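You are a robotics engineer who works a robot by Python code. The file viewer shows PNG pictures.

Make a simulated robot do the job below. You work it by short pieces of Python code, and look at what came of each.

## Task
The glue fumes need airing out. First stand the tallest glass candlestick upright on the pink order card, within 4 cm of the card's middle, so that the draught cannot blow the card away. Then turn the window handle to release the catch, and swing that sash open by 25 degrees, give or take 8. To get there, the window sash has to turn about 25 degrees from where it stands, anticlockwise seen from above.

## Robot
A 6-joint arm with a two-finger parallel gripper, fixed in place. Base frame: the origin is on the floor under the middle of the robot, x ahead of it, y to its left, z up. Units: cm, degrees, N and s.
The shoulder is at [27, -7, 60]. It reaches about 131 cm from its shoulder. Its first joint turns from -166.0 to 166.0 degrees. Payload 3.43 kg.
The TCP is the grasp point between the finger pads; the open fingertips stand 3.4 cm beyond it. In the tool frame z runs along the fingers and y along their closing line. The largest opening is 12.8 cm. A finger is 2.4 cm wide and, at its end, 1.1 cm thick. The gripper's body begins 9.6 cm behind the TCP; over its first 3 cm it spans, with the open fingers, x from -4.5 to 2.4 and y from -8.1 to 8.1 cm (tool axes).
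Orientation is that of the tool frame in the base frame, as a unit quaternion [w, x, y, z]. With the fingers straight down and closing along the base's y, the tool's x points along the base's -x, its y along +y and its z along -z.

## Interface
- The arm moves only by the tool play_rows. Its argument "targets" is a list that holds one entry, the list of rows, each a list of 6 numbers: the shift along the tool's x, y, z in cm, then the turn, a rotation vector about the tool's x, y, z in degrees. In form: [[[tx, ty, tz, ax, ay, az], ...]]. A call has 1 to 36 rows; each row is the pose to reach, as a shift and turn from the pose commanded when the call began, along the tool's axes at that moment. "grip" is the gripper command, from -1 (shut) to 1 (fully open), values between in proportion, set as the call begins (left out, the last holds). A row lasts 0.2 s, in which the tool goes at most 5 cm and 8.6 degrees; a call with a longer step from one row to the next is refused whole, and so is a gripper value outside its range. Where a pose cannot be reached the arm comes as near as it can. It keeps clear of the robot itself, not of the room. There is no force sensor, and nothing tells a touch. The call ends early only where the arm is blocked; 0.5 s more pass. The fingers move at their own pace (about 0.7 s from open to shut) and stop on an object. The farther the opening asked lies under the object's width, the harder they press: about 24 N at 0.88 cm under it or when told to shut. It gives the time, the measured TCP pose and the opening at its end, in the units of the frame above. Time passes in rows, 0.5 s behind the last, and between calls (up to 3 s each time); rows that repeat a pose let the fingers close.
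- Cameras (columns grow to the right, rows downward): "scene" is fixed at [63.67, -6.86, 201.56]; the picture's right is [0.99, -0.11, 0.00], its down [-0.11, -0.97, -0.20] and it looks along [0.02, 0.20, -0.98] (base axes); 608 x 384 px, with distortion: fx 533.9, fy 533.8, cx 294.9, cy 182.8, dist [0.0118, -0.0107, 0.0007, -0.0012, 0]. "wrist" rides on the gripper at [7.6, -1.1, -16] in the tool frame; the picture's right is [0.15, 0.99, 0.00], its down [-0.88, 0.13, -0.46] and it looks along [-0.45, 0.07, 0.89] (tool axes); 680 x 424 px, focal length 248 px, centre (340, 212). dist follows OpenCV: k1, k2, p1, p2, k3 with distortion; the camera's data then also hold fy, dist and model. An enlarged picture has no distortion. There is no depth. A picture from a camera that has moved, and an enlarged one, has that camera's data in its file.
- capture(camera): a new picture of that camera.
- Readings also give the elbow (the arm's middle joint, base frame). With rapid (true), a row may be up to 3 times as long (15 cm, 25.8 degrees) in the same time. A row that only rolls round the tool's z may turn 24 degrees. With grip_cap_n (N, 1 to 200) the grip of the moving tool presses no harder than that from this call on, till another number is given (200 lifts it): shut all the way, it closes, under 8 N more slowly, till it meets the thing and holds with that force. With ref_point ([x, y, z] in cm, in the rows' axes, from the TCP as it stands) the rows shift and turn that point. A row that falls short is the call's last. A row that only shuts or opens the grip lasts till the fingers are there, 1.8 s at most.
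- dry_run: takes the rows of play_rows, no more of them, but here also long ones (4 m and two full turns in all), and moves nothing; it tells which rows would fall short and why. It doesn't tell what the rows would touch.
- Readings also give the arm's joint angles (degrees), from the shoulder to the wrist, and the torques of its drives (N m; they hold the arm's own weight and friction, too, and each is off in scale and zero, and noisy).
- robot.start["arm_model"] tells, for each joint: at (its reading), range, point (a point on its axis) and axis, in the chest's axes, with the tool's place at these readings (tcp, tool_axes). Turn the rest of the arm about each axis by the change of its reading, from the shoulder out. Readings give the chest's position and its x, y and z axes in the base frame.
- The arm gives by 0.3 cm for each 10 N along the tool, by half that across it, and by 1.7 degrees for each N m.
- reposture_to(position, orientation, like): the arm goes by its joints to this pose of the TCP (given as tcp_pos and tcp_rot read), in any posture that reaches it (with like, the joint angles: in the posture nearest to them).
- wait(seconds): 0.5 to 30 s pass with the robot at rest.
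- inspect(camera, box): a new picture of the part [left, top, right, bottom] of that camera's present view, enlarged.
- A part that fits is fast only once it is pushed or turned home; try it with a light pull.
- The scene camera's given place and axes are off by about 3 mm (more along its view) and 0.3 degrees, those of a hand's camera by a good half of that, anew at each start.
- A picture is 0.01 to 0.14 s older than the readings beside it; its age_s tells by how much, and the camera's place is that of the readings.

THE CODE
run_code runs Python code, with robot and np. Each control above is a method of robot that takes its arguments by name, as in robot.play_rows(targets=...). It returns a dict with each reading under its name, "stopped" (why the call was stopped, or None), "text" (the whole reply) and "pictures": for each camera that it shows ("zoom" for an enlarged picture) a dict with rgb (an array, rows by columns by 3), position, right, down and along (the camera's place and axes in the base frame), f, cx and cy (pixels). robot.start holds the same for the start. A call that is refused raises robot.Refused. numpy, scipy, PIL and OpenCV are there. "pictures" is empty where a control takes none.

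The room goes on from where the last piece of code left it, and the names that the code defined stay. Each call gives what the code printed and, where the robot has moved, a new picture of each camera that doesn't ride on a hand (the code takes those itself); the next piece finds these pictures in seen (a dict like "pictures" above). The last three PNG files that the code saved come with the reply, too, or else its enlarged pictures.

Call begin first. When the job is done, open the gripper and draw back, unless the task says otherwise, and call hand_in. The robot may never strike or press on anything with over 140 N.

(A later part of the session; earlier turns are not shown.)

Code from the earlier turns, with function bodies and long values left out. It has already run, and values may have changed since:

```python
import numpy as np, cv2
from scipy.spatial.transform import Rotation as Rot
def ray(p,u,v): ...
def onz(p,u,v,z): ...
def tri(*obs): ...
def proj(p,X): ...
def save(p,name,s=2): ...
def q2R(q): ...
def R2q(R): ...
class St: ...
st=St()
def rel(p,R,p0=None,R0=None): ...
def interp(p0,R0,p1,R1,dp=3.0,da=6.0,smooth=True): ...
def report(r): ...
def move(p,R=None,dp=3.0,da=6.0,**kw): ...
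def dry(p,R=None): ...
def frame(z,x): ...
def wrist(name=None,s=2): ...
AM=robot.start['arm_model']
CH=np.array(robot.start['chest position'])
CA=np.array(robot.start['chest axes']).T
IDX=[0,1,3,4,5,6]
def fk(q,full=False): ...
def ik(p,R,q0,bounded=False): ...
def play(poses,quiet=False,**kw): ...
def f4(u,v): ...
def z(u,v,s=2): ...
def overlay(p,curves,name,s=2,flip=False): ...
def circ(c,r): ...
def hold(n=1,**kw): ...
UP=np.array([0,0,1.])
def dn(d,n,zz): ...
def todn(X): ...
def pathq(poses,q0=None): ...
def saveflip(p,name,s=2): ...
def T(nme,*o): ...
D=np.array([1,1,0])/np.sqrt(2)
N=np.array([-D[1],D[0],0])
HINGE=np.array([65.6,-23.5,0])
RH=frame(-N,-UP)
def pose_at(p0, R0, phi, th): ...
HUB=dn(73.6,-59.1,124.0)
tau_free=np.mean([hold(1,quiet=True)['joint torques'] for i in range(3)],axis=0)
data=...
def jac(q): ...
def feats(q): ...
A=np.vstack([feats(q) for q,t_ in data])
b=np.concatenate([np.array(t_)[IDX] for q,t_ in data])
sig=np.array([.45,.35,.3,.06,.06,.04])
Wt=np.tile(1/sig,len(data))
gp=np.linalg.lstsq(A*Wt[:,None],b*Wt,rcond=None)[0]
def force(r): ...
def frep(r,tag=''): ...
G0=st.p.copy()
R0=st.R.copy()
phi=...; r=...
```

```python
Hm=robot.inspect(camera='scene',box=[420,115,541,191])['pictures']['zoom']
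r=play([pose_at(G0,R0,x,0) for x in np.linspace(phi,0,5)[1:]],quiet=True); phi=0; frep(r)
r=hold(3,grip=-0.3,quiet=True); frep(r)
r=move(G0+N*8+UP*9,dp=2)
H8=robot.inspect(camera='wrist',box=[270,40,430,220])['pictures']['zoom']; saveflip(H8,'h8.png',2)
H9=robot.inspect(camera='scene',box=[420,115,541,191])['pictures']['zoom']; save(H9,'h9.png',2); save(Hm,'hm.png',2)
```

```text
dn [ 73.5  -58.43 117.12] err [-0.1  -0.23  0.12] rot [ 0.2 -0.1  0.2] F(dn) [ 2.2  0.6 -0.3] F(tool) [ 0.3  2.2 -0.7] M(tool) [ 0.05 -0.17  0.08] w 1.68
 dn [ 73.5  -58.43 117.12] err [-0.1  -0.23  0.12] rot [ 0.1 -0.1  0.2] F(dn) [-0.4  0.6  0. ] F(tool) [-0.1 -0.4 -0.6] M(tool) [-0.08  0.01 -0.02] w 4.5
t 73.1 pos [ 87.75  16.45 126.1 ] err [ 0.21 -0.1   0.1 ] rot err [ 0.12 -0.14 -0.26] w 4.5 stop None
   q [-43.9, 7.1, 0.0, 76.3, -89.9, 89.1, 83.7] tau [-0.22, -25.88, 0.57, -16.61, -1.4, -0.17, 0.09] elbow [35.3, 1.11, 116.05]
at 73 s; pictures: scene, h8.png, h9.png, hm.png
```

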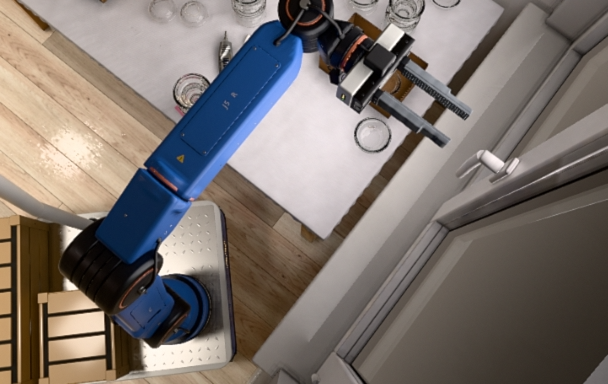

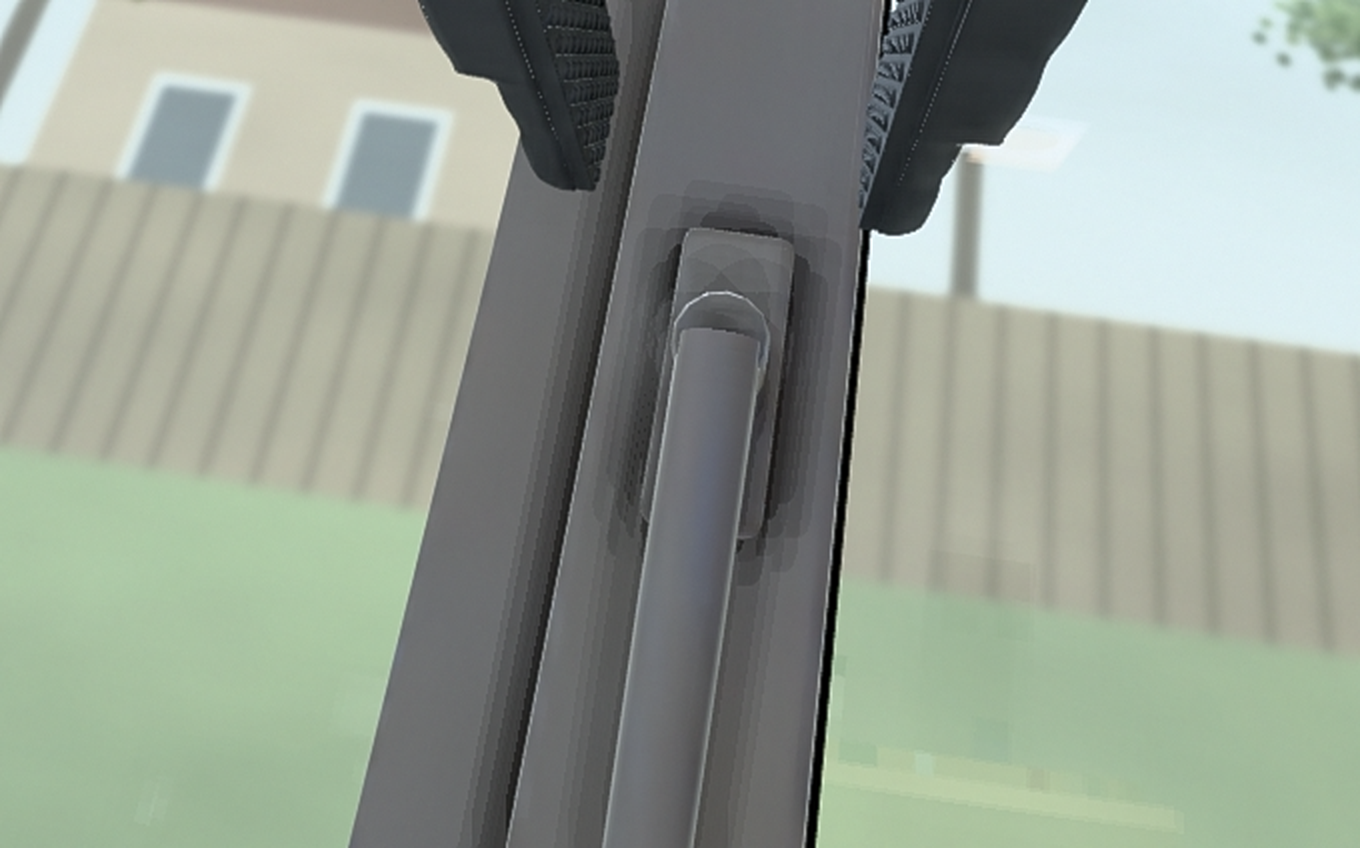

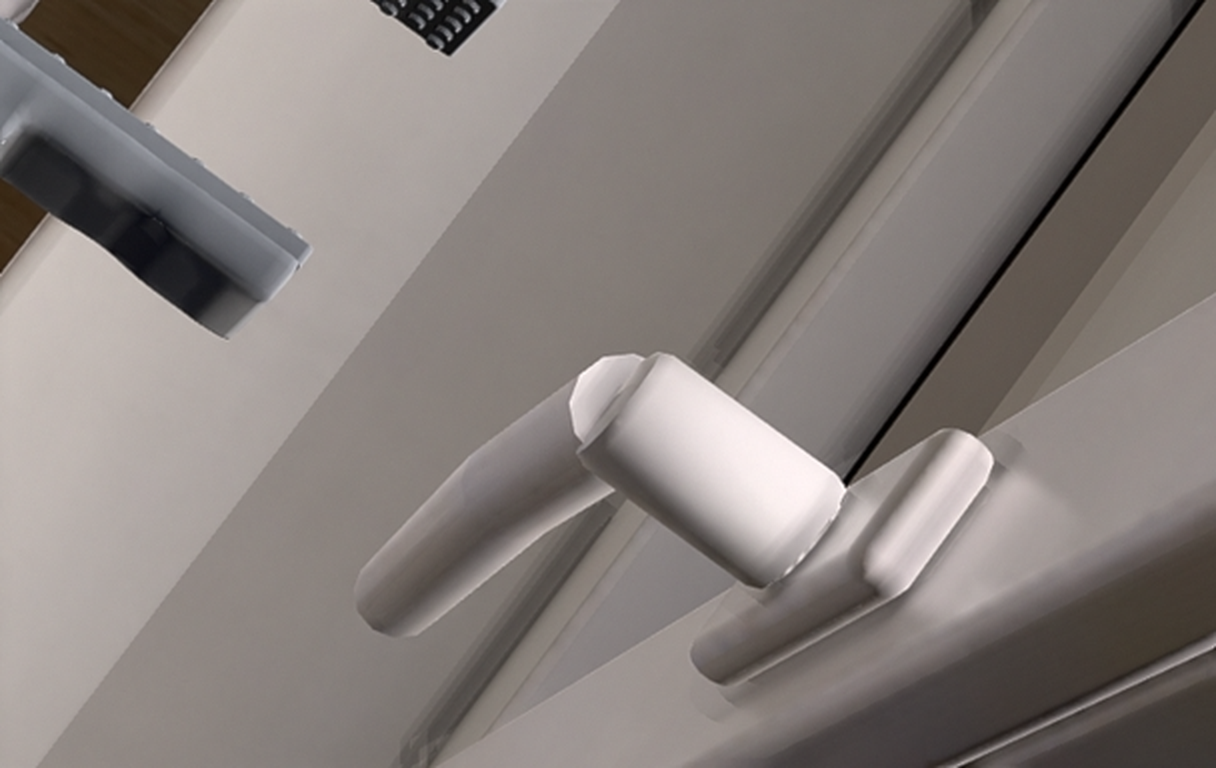

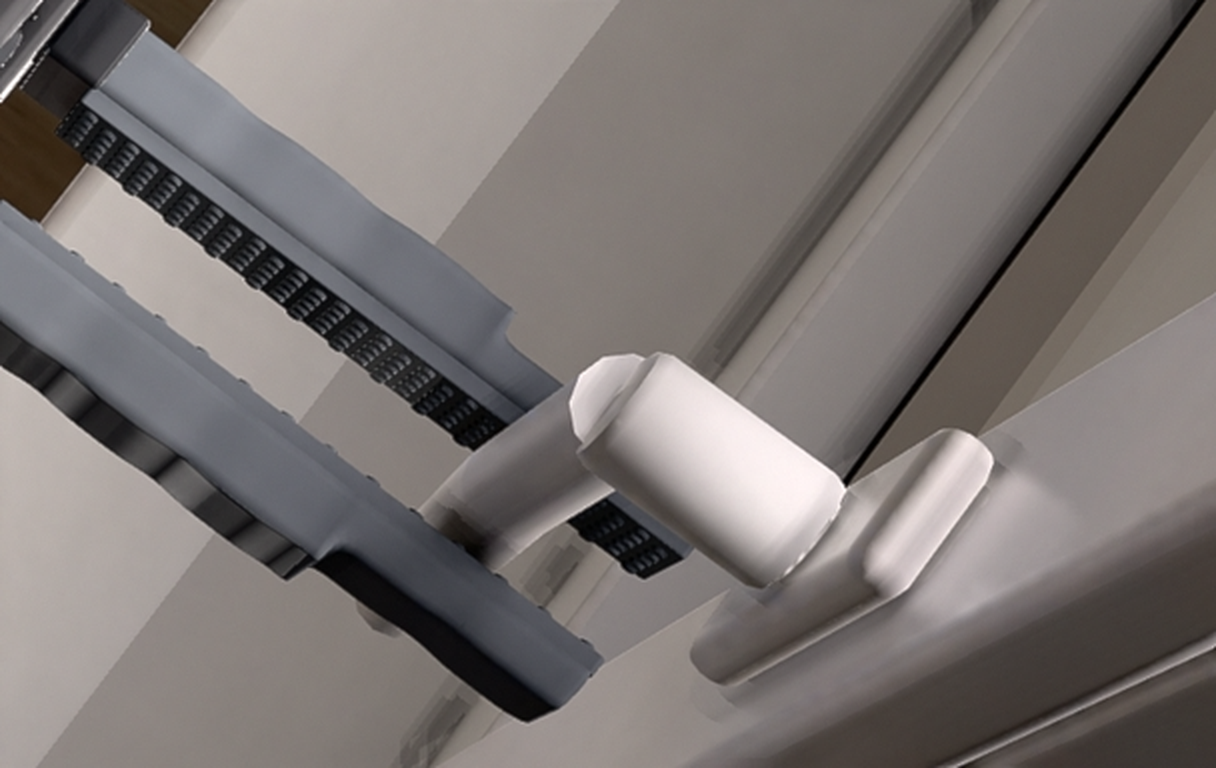

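```python
G=dn(73.6,-58.3,113.9)
r=move(G+N*6,RH,dp=2.5,quiet=True)
r=move(G,RH,dp=1,quiet=True); frep(r,'at')
r=hold(8,grip=-1,grip_cap_n=8,quiet=True); frep(r,'soft')
r=hold(3,grip=-1,grip_cap_n=200,quiet=True); frep(r,'firm')
G0=st.p.copy(); R0=st.R.copy(); phi=0
def lever_angle(r):
    v=todn(np.array(r['tcp_pos'])-HUB); return round(np.degrees(np.arctan2(-v[0],-v[2])),1), round(np.hypot(v[0],v[2]),2)
for a in (2,4,5.5,7,8.5,10,11.5,13):
    r=play([pose_at(G0,R0,x,0) for x in np.linspace(phi,a,3)[1:]],quiet=True); phi=a
    F=frep(r,f'phi {a} {lever_angle(r)}')
    if np.linalg.norm(F)>42 or not st.ok: break
```

```text
at dn [ 73.46 -58.46 113.85] err [-0.14 -0.16 -0.05] rot [ 0.3 -0.   0.2] F(dn) [0.2 0.8 0.2] F(tool) [-0.2  0.1 -0.8] M(tool) [0.01 0.07 0.03] w 4.5
soft dn [ 73.62 -58.52 113.84] err [ 0.02 -0.22 -0.06] rot [ 0.  -0.2 -0. ] F(dn) [-4.3  0.9 -0.5] F(tool) [ 0.5 -4.3 -0.9] M(tool) [-0.13  0.11 -0.04] w 1.69
firm dn [ 73.62 -58.52 113.84] err [ 0.02 -0.22 -0.06] rot [ 0.2 -0.1 -0. ] F(dn) [-2.2 -0.6  0.7] F(tool) [-0.7 -2.2  0.6] M(tool) [ 0.01  0.56 -0.17] w 1.66
phi 2 (np.float64(-0.1), np.float64(10.15)) dn [ 73.61 -58.49 113.85] err [ 0.36 -0.19 -0.06] rot [-0.2 -0.2  1.3] F(dn) [-11.8   0.8   1.6] F(tool) [ -1.5 -11.8  -0.8] M(tool) [-0.22 -0.18 -0.67] w 1.7
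phi 4 (np.float64(-0.7), np.float64(10.03)) dn [ 73.72 -58.34 113.97] err [ 0.83 -0.04  0.05] rot [-0.4 -0.2  1.4] F(dn) [-22.9   0.5  -3.7] F(tool) [  4.7 -22.7  -0.7] M(tool) [ 0.18 -0.42 -0.59] w 1.77
phi 5.5 (np.float64(2.1), np.float64(10.06)) dn [ 73.24 -58.37 113.95] err [ 0.6  -0.07  0.  ] rot [-0.6 -0.4  1.1] F(dn) [-24.2  -1.4  -2.4] F(tool) [  4.3 -24.    1.1] M(tool) [ 0.17 -0.05 -0.61] w 1.77
phi 7 (np.float64(3.6), np.float64(10.1)) dn [ 72.97 -58.3  113.92] err [ 0.6  -0.   -0.06] rot [-0.5 -0.4  1.3] F(dn) [-20.4  -0.7   0.8] F(tool) [  1.2 -20.3   0.5] M(tool) [ 1.06  0.37 -0.63] w 1.73
phi 8.5 (np.float64(4.9), np.float64(10.12)) dn [ 72.73 -58.44 113.92] err [ 0.63 -0.14 -0.09] rot [-0.7 -0.5  1.1] F(dn) [-23.2  -1.8  -1.1] F(tool) [  4.1 -22.9   1.5] M(tool) [ 0.14 -0.14 -0.6 ] w 1.75
phi 10 (np.float64(6.2), np.float64(10.11)) dn [ 72.5  -58.34 113.95] err [ 0.65 -0.04 -0.1 ] rot [-0.5 -0.4  1.4] F(dn) [-21.1  -1.4   2.9] F(tool) [  0.4 -21.3   1.2] M(tool) [ 0.5   0.36 -0.76] w 1.79
phi 11.5 (np.float64(7.5), np.float64(10.06)) dn [ 72.29 -58.34 114.03] err [ 0.71 -0.04 -0.07] rot [-0.3 -0.1  1.4] F(dn) [-23.3  -2.3  -0.9] F(tool) [  4.9 -22.8   2.2] M(tool) [-0.07 -0.29 -0.79] w 1.79
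phi 13 (np.float64(9.4), np.float64(10.02)) dn [ 71.96 -58.29 114.12] err [ 0.63  0.01 -0.04] rot [-0.5 -0.3  1.2] F(dn) [-23.4  -2.   -0. ] F(tool) [  4.8 -22.9   1.7] M(tool) [ 0.18  0.05 -0.64] w 1.8
at 87 s; pictures: scene
```

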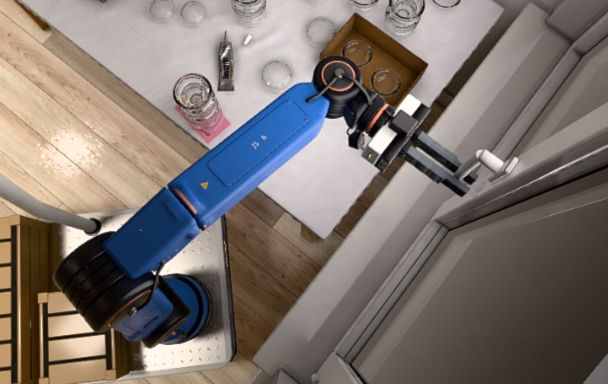

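```python
for a in (20,28,36,44,52,60,68,76,82,87):
    r=play([pose_at(G0,R0,x,0) for x in np.linspace(phi,a,5)[1:]],quiet=True); phi=a
    F=frep(r,f'phi {a} {tuple(map(float,lever_angle(r)))}')
    if np.linalg.norm(F)>42 or not st.ok: break
V5=wrist('v5.png')
```

```text
phi 20 (14.8, 10.05) dn [ 71.03 -58.48 114.28] err [ 0.88 -0.18 -0.23] rot [-0.6 -0.3  1.2] F(dn) [-23.   -2.8   4.2] F(tool) [  3.5 -23.1   2.6] M(tool) [ 0.36  0.19 -0.63] w 1.78
phi 28 (23.3, 10.02) dn [ 69.63 -58.41 114.8 ] err [ 0.77 -0.11 -0.28] rot [-0.7 -0.2  1.1] F(dn) [-20.8   0.9  10. ] F(tool) [  0.5 -23.1  -1.2] M(tool) [ 0.41  0.16 -0.54] w 1.8
phi 36 (31.7, 10.08) dn [ 68.31 -58.33 115.42] err [ 0.65 -0.03 -0.41] rot [-0.5 -0.2  1. ] F(dn) [-19.7   2.1   9.8] F(tool) [  3.2 -21.7  -2.3] M(tool) [ 0.88  0.53 -0.55] w 1.79
phi 44 (39.9, 10.07) dn [ 67.14 -58.46 116.27] err [ 0.56 -0.16 -0.46] rot [-0.4 -0.2  1.2] F(dn) [-19.7   1.7  13.9] F(tool) [  3.2 -23.9  -1.8] M(tool) [ 0.21 -0.11 -0.52] w 1.79
phi 52 (47.3, 10.01) dn [ 66.24 -58.36 117.22] err [ 0.6  -0.06 -0.56] rot [-0.6 -0.2  1.1] F(dn) [-12.5   0.2  19.9] F(tool) [ -2.9 -23.3  -0.5] M(tool) [ 0.38  0.78 -0.52] w 1.78
phi 60 (55.2, 9.96) dn [ 65.42 -58.44 118.32] err [ 0.57 -0.14 -0.63] rot [-0.5 -0.   1. ] F(dn) [-11.2  -1.2  21. ] F(tool) [ -1.3 -23.8   1. ] M(tool) [ 0.1   0.76 -0.66] w 1.79
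phi 68 (64.0, 9.97) dn [ 64.64 -58.4  119.63] err [ 0.4  -0.1  -0.59] rot [-0.4  0.2  0.7] F(dn) [-6.8 -3.4 22.7] F(tool) [ -2.5 -23.6   3.2] M(tool) [ 0.26 -0.24 -0.5 ] w 1.74
phi 76 (71.9, 9.91) dn [ 64.18 -58.48 120.92] err [ 0.38 -0.18 -0.64] rot [-0.5  0.1  1. ] F(dn) [-5.9  0.3 21.5] F(tool) [  0.1 -22.3  -0.5] M(tool) [ 0.09  0.17 -0.54] w 1.74
phi 82 (78.8, 9.85) dn [ 63.94 -58.31 122.08] err [ 0.34 -0.01 -0.51] rot [-0.4  0.2  1. ] F(dn) [-5.5 -1.4 22.8] F(tool) [  1.9 -23.4   1.2] M(tool) [ 0.14  0.05 -0.5 ] w 1.71
phi 87 (83.7, 9.91) dn [ 63.75 -58.41 122.92] err [ 0.24 -0.11 -0.55] rot [-0.3 -0.   1.1] F(dn) [-5.8  0.8 22.6] F(tool) [  4.2 -22.9  -1. ] M(tool) [ 0.04  0.12 -0.61] w 1.71
at 99 s; pictures: scene, v5.png
```

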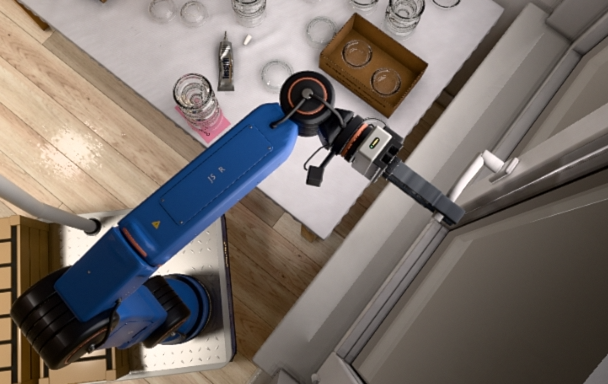

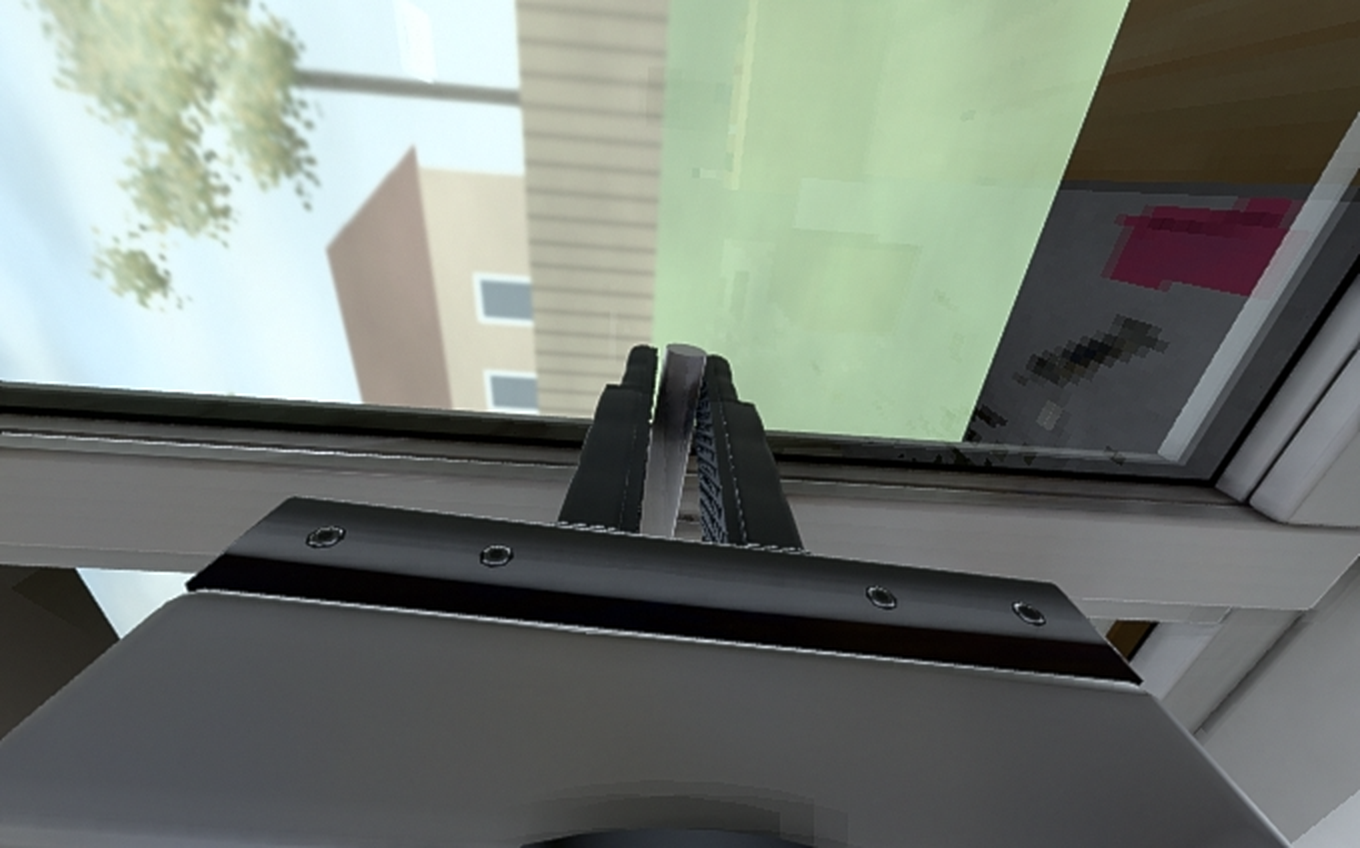

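```python
for a in (89,91,92.5,93.5):
    r=play([pose_at(G0,R0,x,0) for x in np.linspace(phi,a,3)[1:]],quiet=True); phi=a
    F=frep(r,f'phi {a} {tuple(map(float,lever_angle(r)))}')
    if np.linalg.norm(F)>30 or not st.ok: break
a=phi-3.5
r=play([pose_at(G0,R0,x,0) for x in np.linspace(phi,a,3)[1:]],quiet=True); phi=a
F=frep(r,f'phi {a} {tuple(map(float,lever_angle(r)))}')
th=0; P90=np.array(r['tcp_pos'])
def swing(r):
    v=np.array(r['tcp_pos'])-HINGE; v0=P90-HINGE
    return round(float(np.degrees(np.arctan2(v[1],v[0])-np.arctan2(v0[1],v0[0]))),1)
for b in (0.5,1,1.5,2,3):
    r=play([pose_at(G0,R0,phi,x) for x in np.linspace(th,b,3)[1:]],quiet=True); th=b
    F=frep(r,f'th {b} {swing(r)}')
    if np.linalg.norm(F)>28 or not st.ok: break
V6=wrist('v6.png')
```

```text
phi 89 (86.5, 10.0) dn [ 63.62 -58.5  123.39] err [ 0.12 -0.2  -0.43] rot [-0.5  0.1  1. ] F(dn) [-6.3  0.2 23.3] F(tool) [  5.5 -23.5  -0.4] M(tool) [ 0.2  -0.21 -0.52] w 1.67
phi 91 (88.3, 9.94) dn [ 63.66 -58.57 123.71] err [ 0.16 -0.27 -0.47] rot [-0.3  0.   0.9] F(dn) [-6.3  1.1 22.8] F(tool) [  6.4 -22.8  -1.2] M(tool) [-0.21  0.1  -0.65] w 1.67
phi 92.5 (88.6, 9.98) dn [ 63.62 -58.4  123.76] err [ 0.11 -0.1  -0.68] rot [-0.5  0.1  1.1] F(dn) [-5.4 -0.2 26.3] F(tool) [  6.  -26.1  -0. ] M(tool) [-0.14  0.14 -0.72] w 1.68
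phi 93.5 (88.7, 9.97) dn [ 63.63 -58.4  123.77] err [ 0.11 -0.1  -0.85] rot [-0.7 -0.1  1.3] F(dn) [-4.   0.8 32.6] F(tool) [  5.3 -32.5  -1.2] M(tool) [-0.1  -0.08 -0.66] w 1.74
phi 90.0 (89.0, 9.9) dn [ 63.7  -58.37 123.82] err [ 0.2  -0.07 -0.18] rot [ 0.  -0.   0.1] F(dn) [-5.   1.4 10.6] F(tool) [  4.9 -10.6  -1.4] M(tool) [-0.2   0.42  0.  ] w 1.67
th 0.5 0.3 dn [ 63.56 -58.23 123.8 ] err [ 0.1  -0.22 -0.2 ] rot [ 0.2 -0.2  0. ] F(dn) [-5.2  2.2 10.4] F(tool) [  5.2 -10.5  -2.2] M(tool) [-0.05  0.68  0.08] w 1.67
th 1 0.8 dn [ 63.58 -57.93 123.83] err [ 0.17 -0.21 -0.17] rot [ 0.2 -0.   0. ] F(dn) [-6.9  1.9  8.6] F(tool) [ 6.9 -8.6 -2. ] M(tool) [ 0.19 -0.23 -0.1 ] w 1.67
th 1.5 1.2 dn [ 63.53 -57.65 123.86] err [ 0.17 -0.23 -0.14] rot [0.  0.1 0.1] F(dn) [-4.6  1.8 10.4] F(tool) [  4.6 -10.4  -1.9] M(tool) [-0.54  0.74 -0.16] w 1.67
th 2 1.6 dn [ 63.48 -57.41 123.82] err [ 0.16 -0.28 -0.18] rot [0.2 0.1 0. ] F(dn) [-7.   2.   8.7] F(tool) [ 6.9 -8.7 -2.2] M(tool) [ 0.31  0.28 -0.01] w 1.67
th 3 2.8 dn [ 63.45 -56.73 123.76] err [ 0.24 -0.19 -0.24] rot [ 0.  -0.2 -0.1] F(dn) [-5.3 -0.4 11.5] F(tool) [  5.3 -11.5   0.2] M(tool) [-0.29  0.43 -0.04] w 1.67
at 106 s; pictures: scene, v6.png
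```

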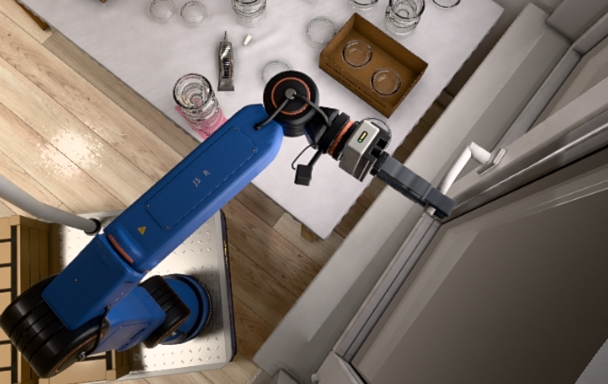

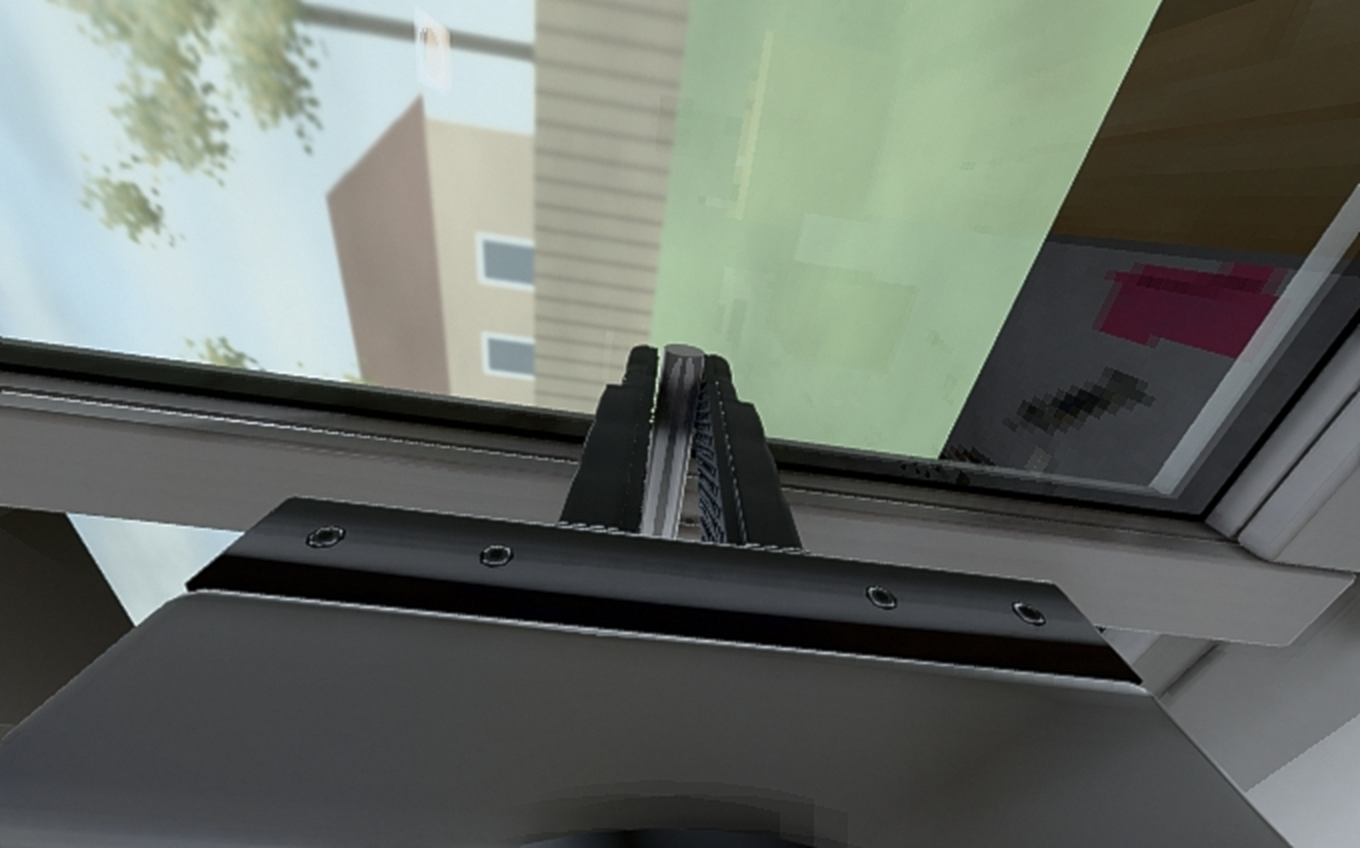

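```python
phi=89.0
for b in (5,9,13,17,21,24,25.2):
    r=play([pose_at(G0,R0,phi,x) for x in np.linspace(th,b,7)[1:]],quiet=True); th=b
    F=frep(r,f'th {b} {swing(r)}')
    if np.linalg.norm(F)>28 or not st.ok: break
print(r['joint angles'],r['elbow'])
V7=wrist('v7.png')
```

```text
th 5 4.7 dn [ 63.15 -55.61 123.76] err [ 0.19 -0.24 -0.06] rot [ 0.3 -0.2 -0.6] F(dn) [-4.5  0.7  4. ] F(tool) [ 4.4 -4.  -1.1] M(tool) [-0.11  0.35  0.33] w 1.67
th 9 8.7 dn [ 62.54 -53.32 123.73] err [ 0.19 -0.23 -0.09] rot [ 0.4  0.1 -0.4] F(dn) [-5.1  0.2  3.9] F(tool) [ 4.9 -4.  -1. ] M(tool) [0.   0.15 0.34] w 1.67
th 13 12.9 dn [ 61.77 -50.95 123.93] err [ 0.19 -0.11  0.11] rot [ 0.2 -0.1 -0.6] F(dn) [-4.6 -0.3  3.4] F(tool) [ 4.5 -3.4 -0.7] M(tool) [0.3  0.34 0.38] w 1.67
th 17 16.7 dn [ 60.9  -48.83 123.78] err [ 0.24 -0.19 -0.04] rot [ 0.2 -0.1 -0.7] F(dn) [-3.2 -1.3  4.6] F(tool) [ 3.4 -4.7  0.3] M(tool) [-0.1   0.27  0.21] w 1.67
th 21 21.0 dn [ 59.63 -46.63 123.88] err [ 0.05 -0.11  0.06] rot [ 0.2  0.1 -0.7] F(dn) [-4.8 -2.   4.3] F(tool) [ 5.2 -4.3  0.2] M(tool) [-0.34  0.34  0.28] w 1.67
th 24 23.8 dn [ 58.76 -45.16 123.72] err [ 0.09 -0.17 -0.1 ] rot [ 0.4  0.1 -0.7] F(dn) [-5.5 -1.4  0.2] F(tool) [ 5.6 -0.3 -0.9] M(tool) [0.07 0.2  0.27] w 1.67
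th 25.2 25.1 dn [ 58.35 -44.53 123.87] err [ 0.06 -0.15  0.05] rot [ 0.5  0.2 -0.6] F(dn) [-6.3 -0.4  4.9] F(tool) [ 5.9 -4.9 -2.2] M(tool) [-0.31  0.35  0.23] w 1.67
[-49.0, -19.3, 0.0, 104.8, -88.7, 68.8, -4.3] [17.35, -17.91, 115.65]
at 117 s; pictures: scene, v7.png
```

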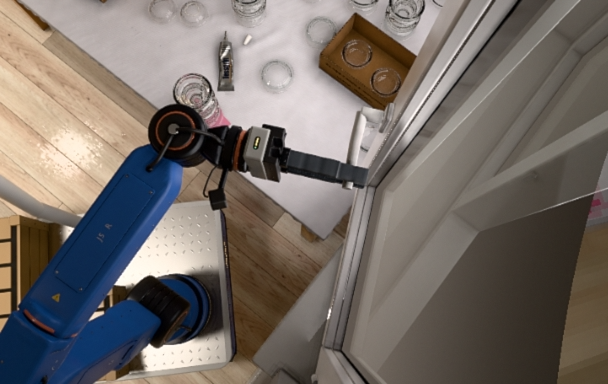

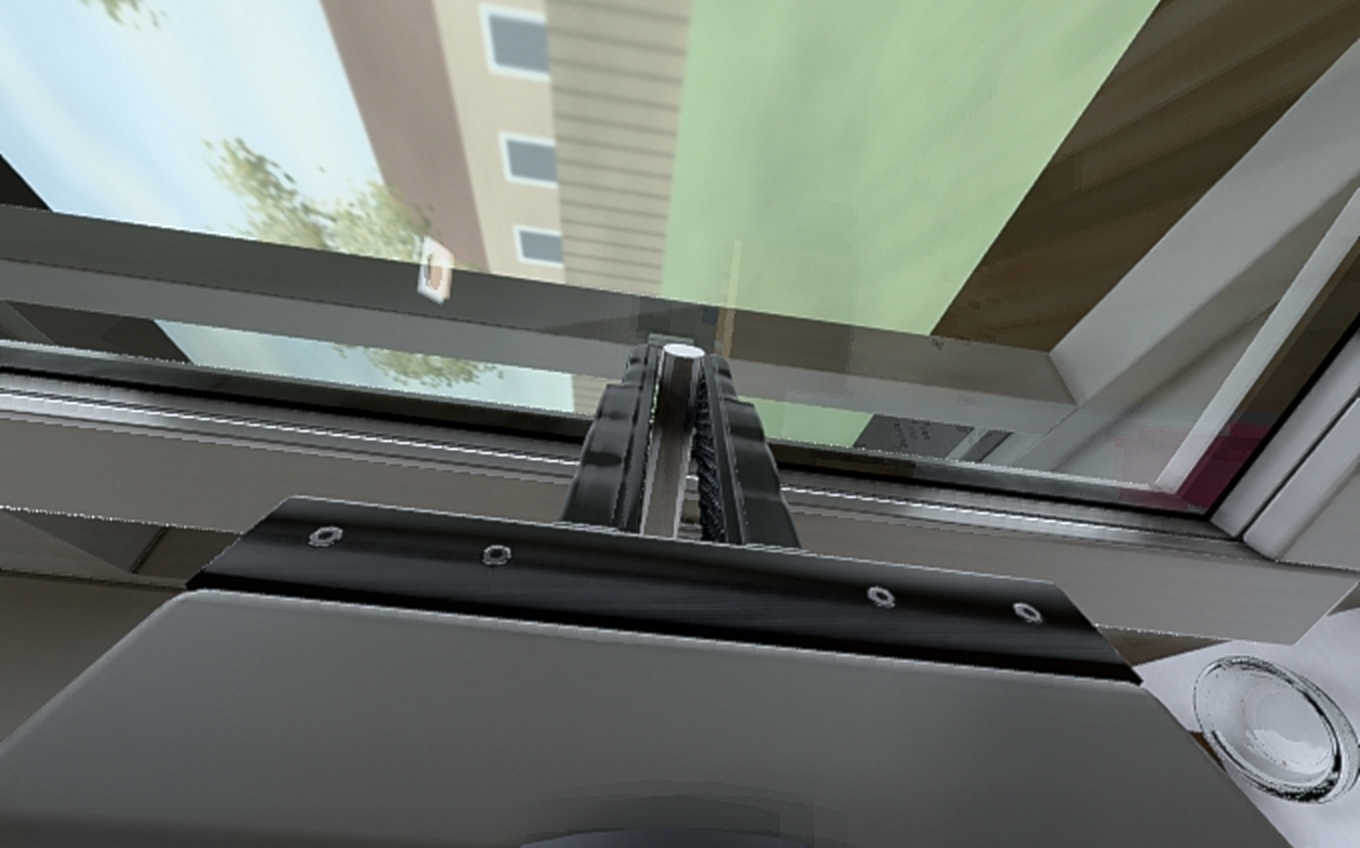

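```python
back=st.p-st.R[:,2]*13
qs=pathq(interp(st.p,st.R,back,st.R))
r=hold(3,grip=-0.62,quiet=True); frep(r)
r=hold(3,grip=-0.1,quiet=True); frep(r)
r=move(back,dp=1.5); frep(r)
r=hold(2,grip=1)
Sa=robot.capture(camera='scene')['pictures']['scene']
Ha=robot.inspect(camera='scene',box=[300,90,470,200])['pictures']['zoom']
robot.wait(seconds=15)
Sb=robot.capture(camera='scene')['pictures']['scene']; save(Sb,'sb.png',2.5)
Hb=robot.inspect(camera='scene',box=[300,90,470,200])['pictures']['zoom']; save(Ha,'ha.png',2); 
B=Rot.from_rotvec(UP*np.radians(25)).as_matrix()
def sw(X,ang=25): return HINGE+Rot.from_rotvec(UP*np.radians(ang)).apply(np.array(X)-HINGE)
hub=np.array([93.66,10.22,123.97]); 
cur=[[sw(hub),sw(hub-D*12-N*.35)],[sw([70.25,-19.6,84.0]),sw([98.88,9.03,83.93]),sw([98.88,9.03,140])]]
overlay(Hb,cur,'hb.png')
```

```text
min [-71.9 -21.6   0.  105.4 -90.2  73.2  -4.3] 
max [-53.3 -20.2   0.  106.3 -88.5  91.7  -4.1] 
end [-71.9 -21.6   0.  106.3 -90.2  91.7  -4.3] maxstep 4.800000000000011
 dn [ 58.44 -44.54 123.92] err [ 0.15 -0.16  0.1 ] rot [0.2 0.1 0.1] F(dn) [0.4 1.2 0.2] F(tool) [-0.9 -0.2 -0.9] M(tool) [-0.23  0.23 -0.07] w 2.48
 dn [ 58.24 -44.59 123.83] err [-0.05 -0.21  0.01] rot [0.3 0.2 0.1] F(dn) [0.1 1.  0.2] F(tool) [-0.5 -0.2 -0.8] M(tool) [-0.05  0.14  0.02] w 5.77
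t 122.2 pos [ 60.57  14.23 123.87] err [ 0.2  -0.    0.05] rot err [ 0.13 -0.2  -0.01] w 5.77 stop None
   q [-71.9, -21.4, 0.0, 106.1, -90.4, 91.6, -4.2] tau [0.9, -0.51, 0.94, -16.17, -1.4, -0.24, 0.06] elbow [21.83, -23.1, 114.78]
 dn [ 52.89 -32.77 123.87] err [ 0.14 -0.14  0.05] rot [0.1 0.  0.2] F(dn) [ 1.1 -2.  -0.2] F(tool) [-0.1  0.2  2.3] M(tool) [ 0.1  -0.04  0.02] w 5.77
t 123.3 pos [ 60.47  14.29 123.83] err [0.1  0.06 0.01] rot err [ 0.08 -0.13  0.06] w 12.78 stop None
   q [-71.8, -21.4, 0.0, 106.0, -90.2, 91.7, -4.3] tau [0.29, -0.42, 0.97, -16.85, -1.33, -0.19, -0.01] elbow [21.83, -23.1, 114.78]
at 138 s; pictures: scene, sb.png, ha.png, hb.png
```

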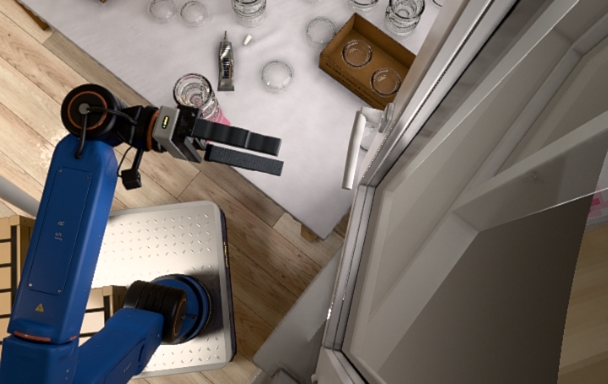

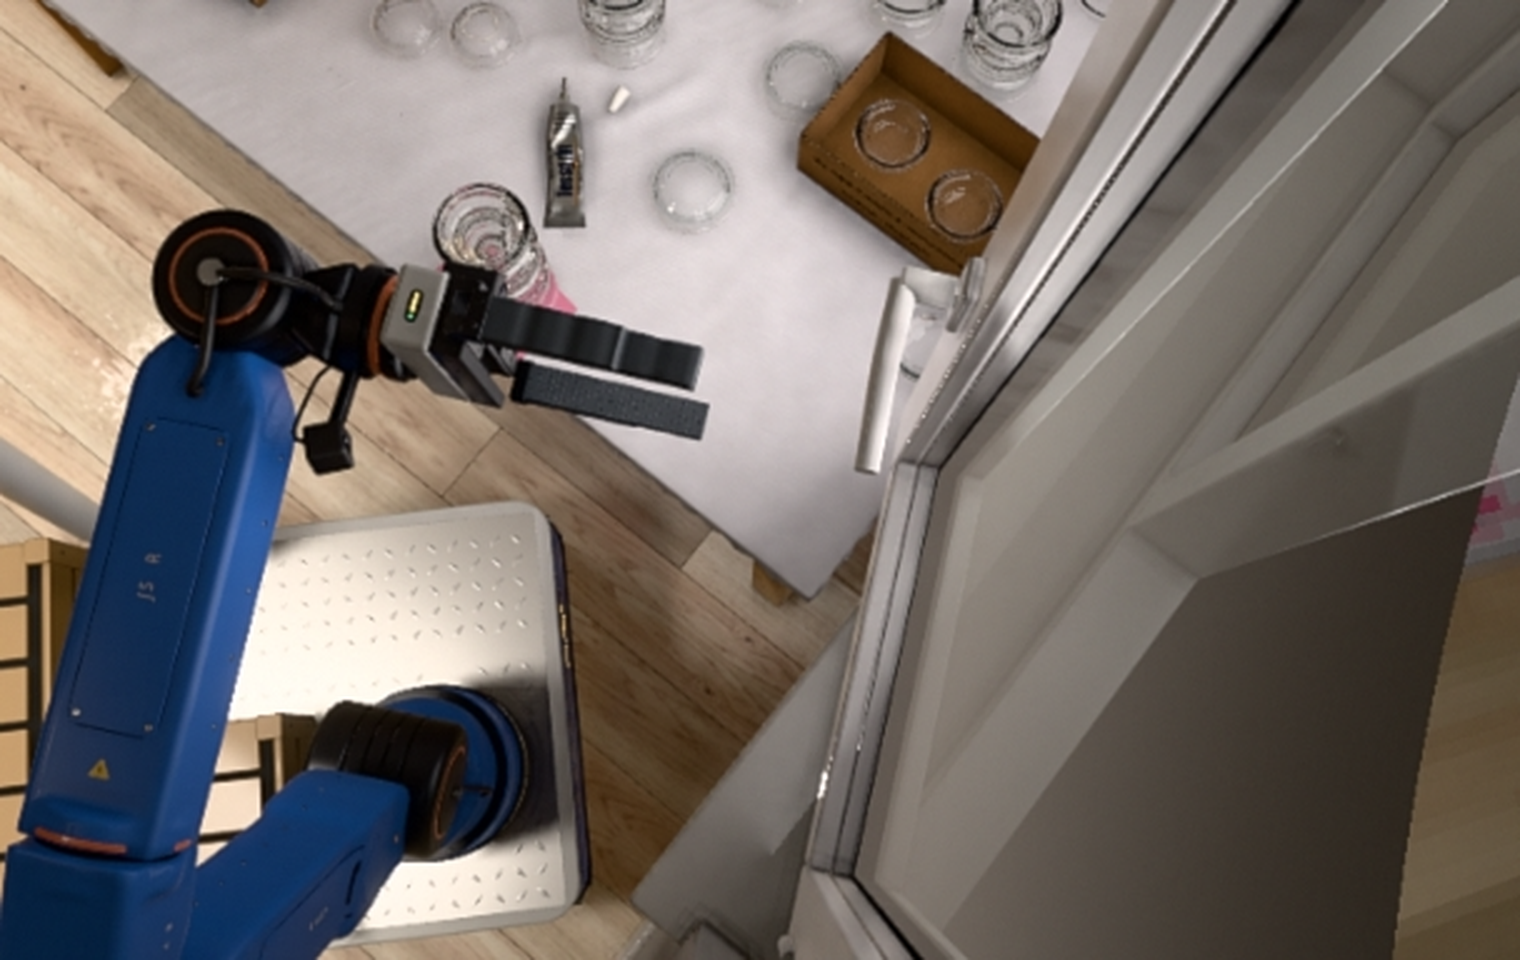

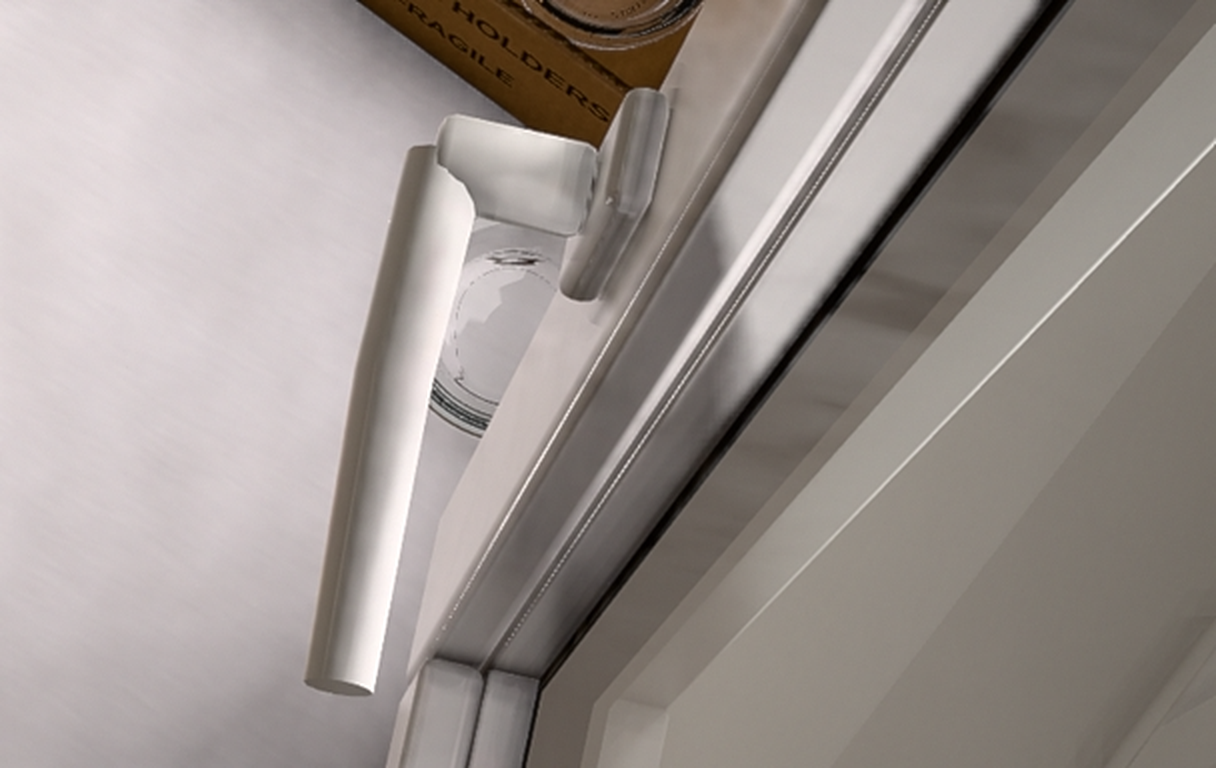

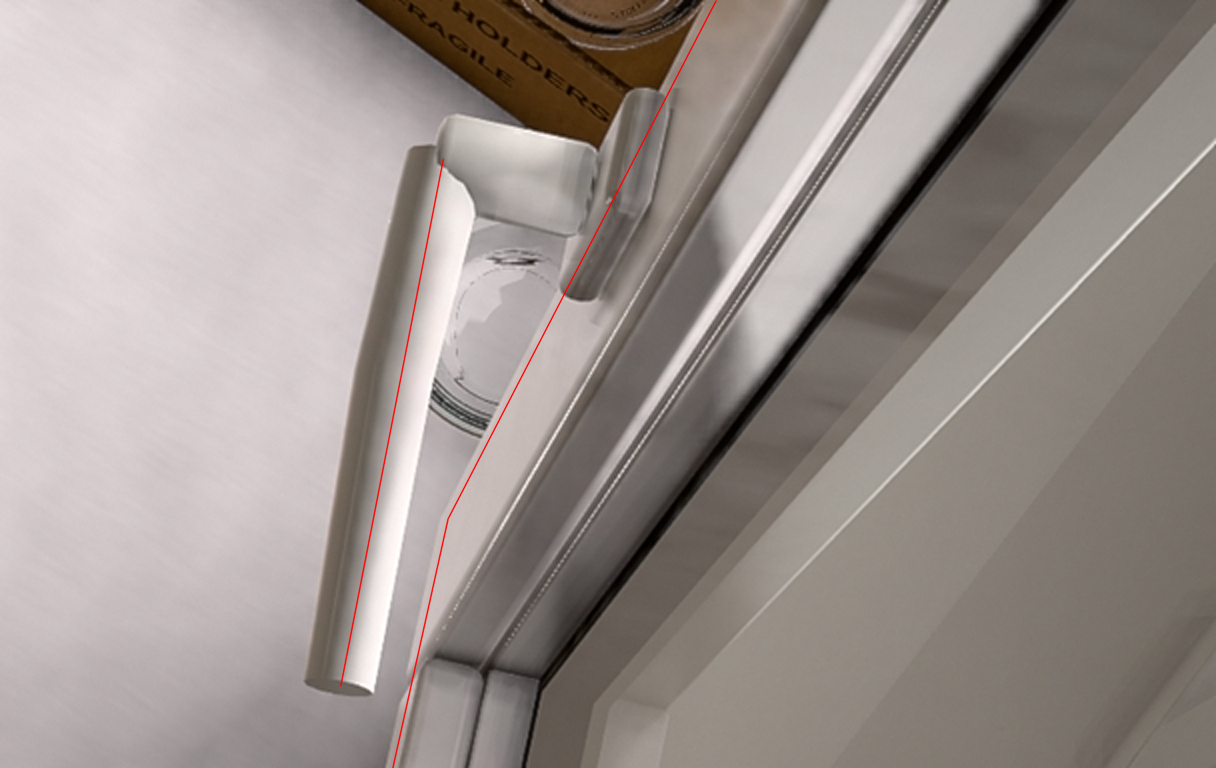

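```python
tgt=np.array([58,27,134.]); poses=interp(st.p,st.R,st.p-st.R[:,2]*3+UP*3,st.R); poses+=interp(poses[-1][0],st.R,tgt,st.R)
qs=pathq(poses)
r=play(poses)
Hc=robot.inspect(camera='scene',box=[150,65,269,150])['pictures']['zoom']
overlay(Hc,[circ([46.25,38.8,zz],4.4) for zz in (75.2,91.0)]+[[[45.05,46.12,75.2],[52.55,35.86,75.2],[46.5,31.4,75.2],[38.97,41.6,75.2],[45.05,46.12,75.2]]],'hc.png')
Sc=robot.capture(camera='scene')['pictures']['scene']; save(Sc,'sc.png',2.5)
```

```text
min [-80.2 -21.2   0.   82.7 -92.5  94.4 -13.9] 
max [-74.6  -7.4   0.  104.2 -90.5  99.6  -6. ] 
end [-80.2  -7.4   0.   82.7 -92.5  99.6 -13.9] maxstep 4.299999999999997
t 140.2 pos [ 58.18  27.11 133.89] err [ 0.18  0.11 -0.11] rot err [ 0.14  0.21 -0.05] w 12.78 stop None
   q [-80.1, -7.2, 0.0, 82.4, -92.4, 99.7, -13.9] tau [0.33, -11.9, 0.92, -15.26, -1.23, -0.39, 0.0] elbow [26.72, -9.76, 117.38]
at 140 s; pictures: scene, hc.png, sc.png
```

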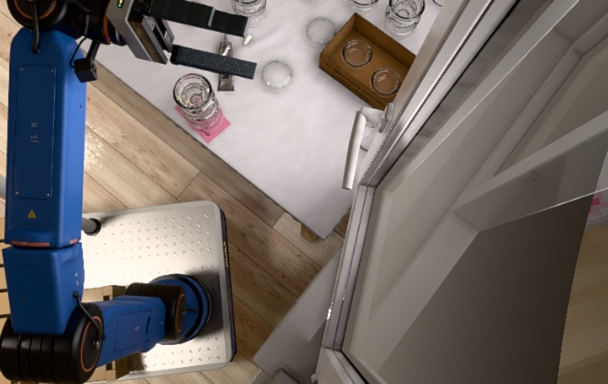

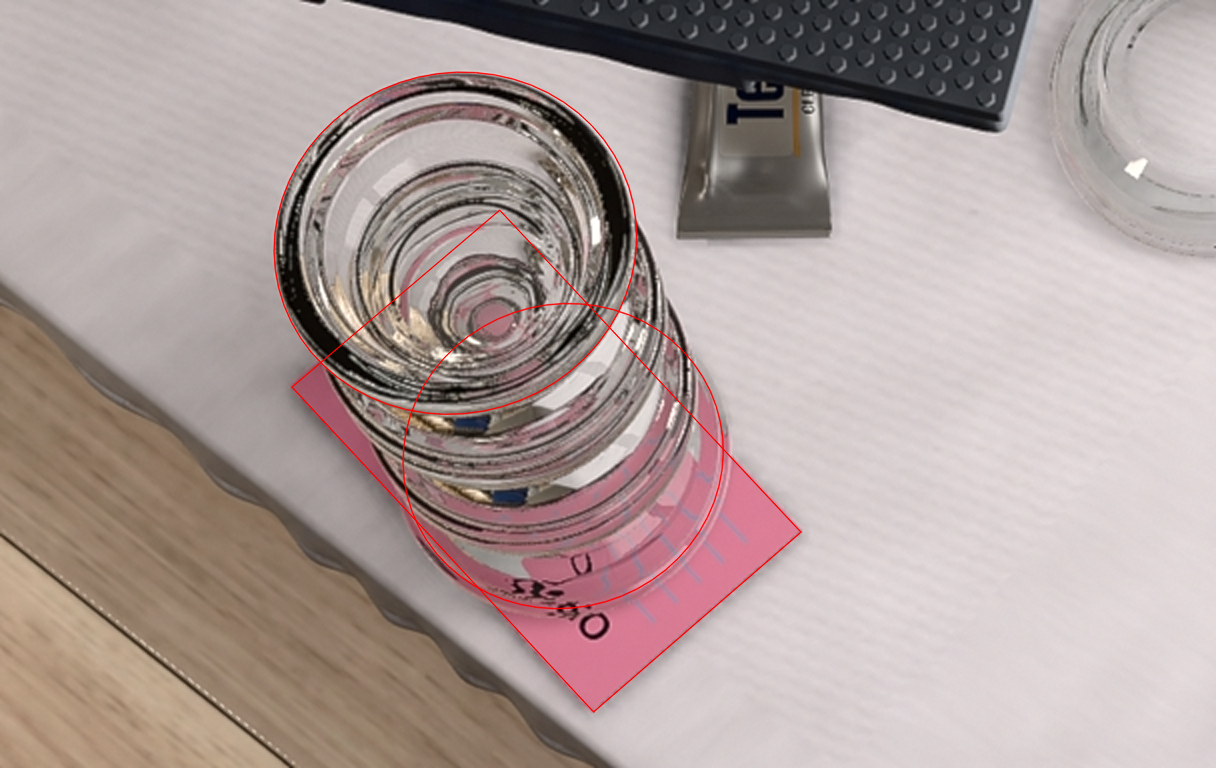

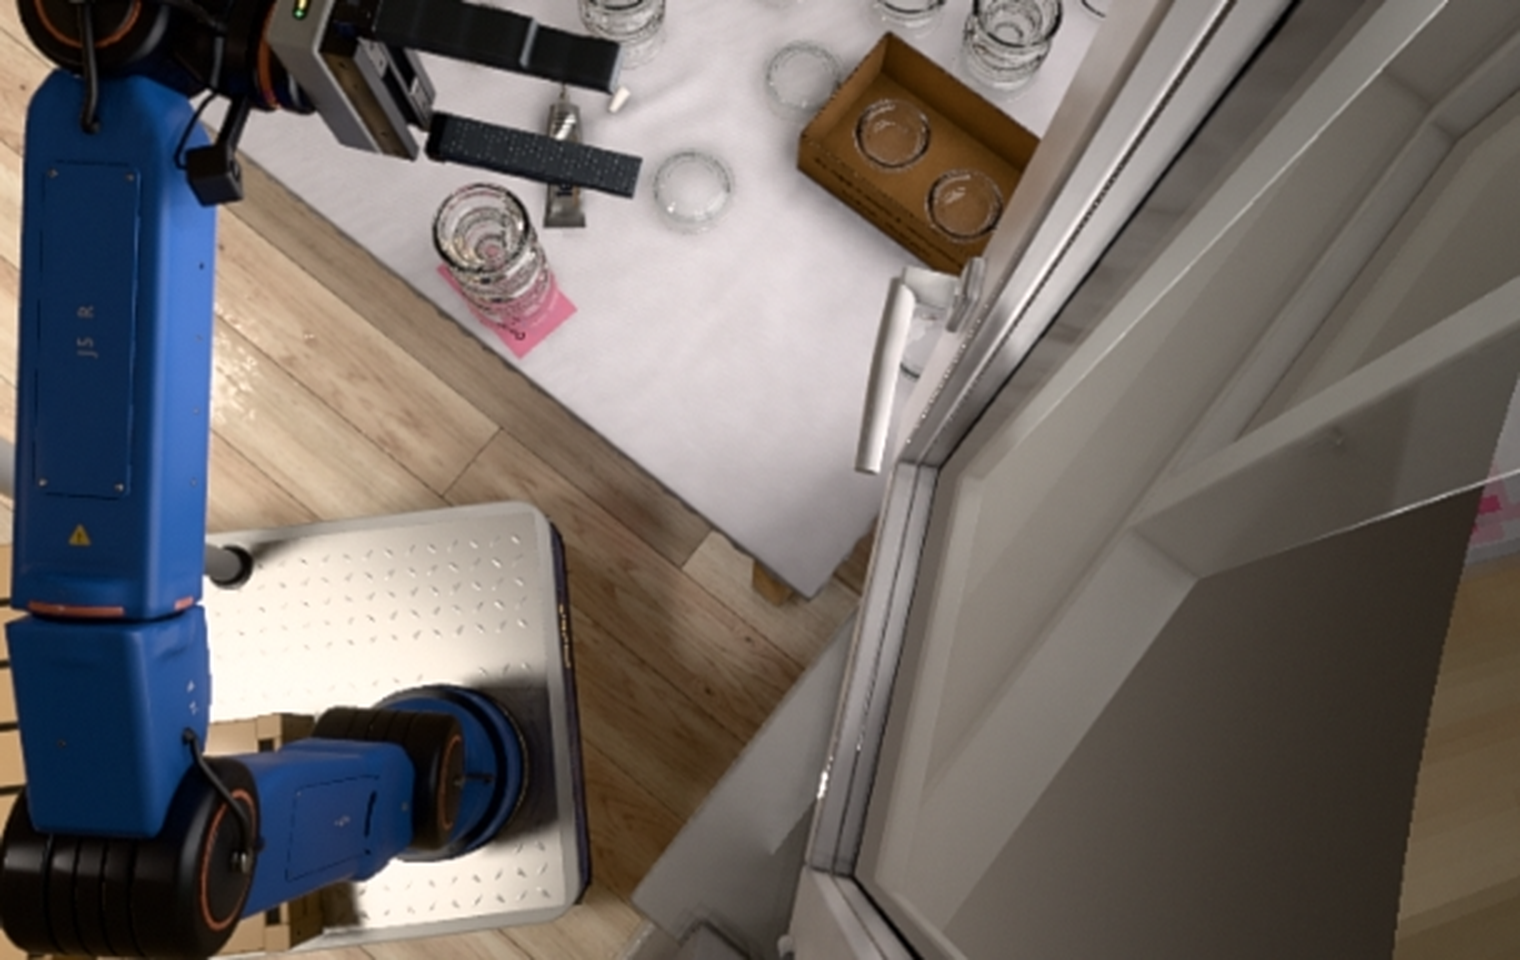

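Request:
hand_in()

```text
Handed in.
```

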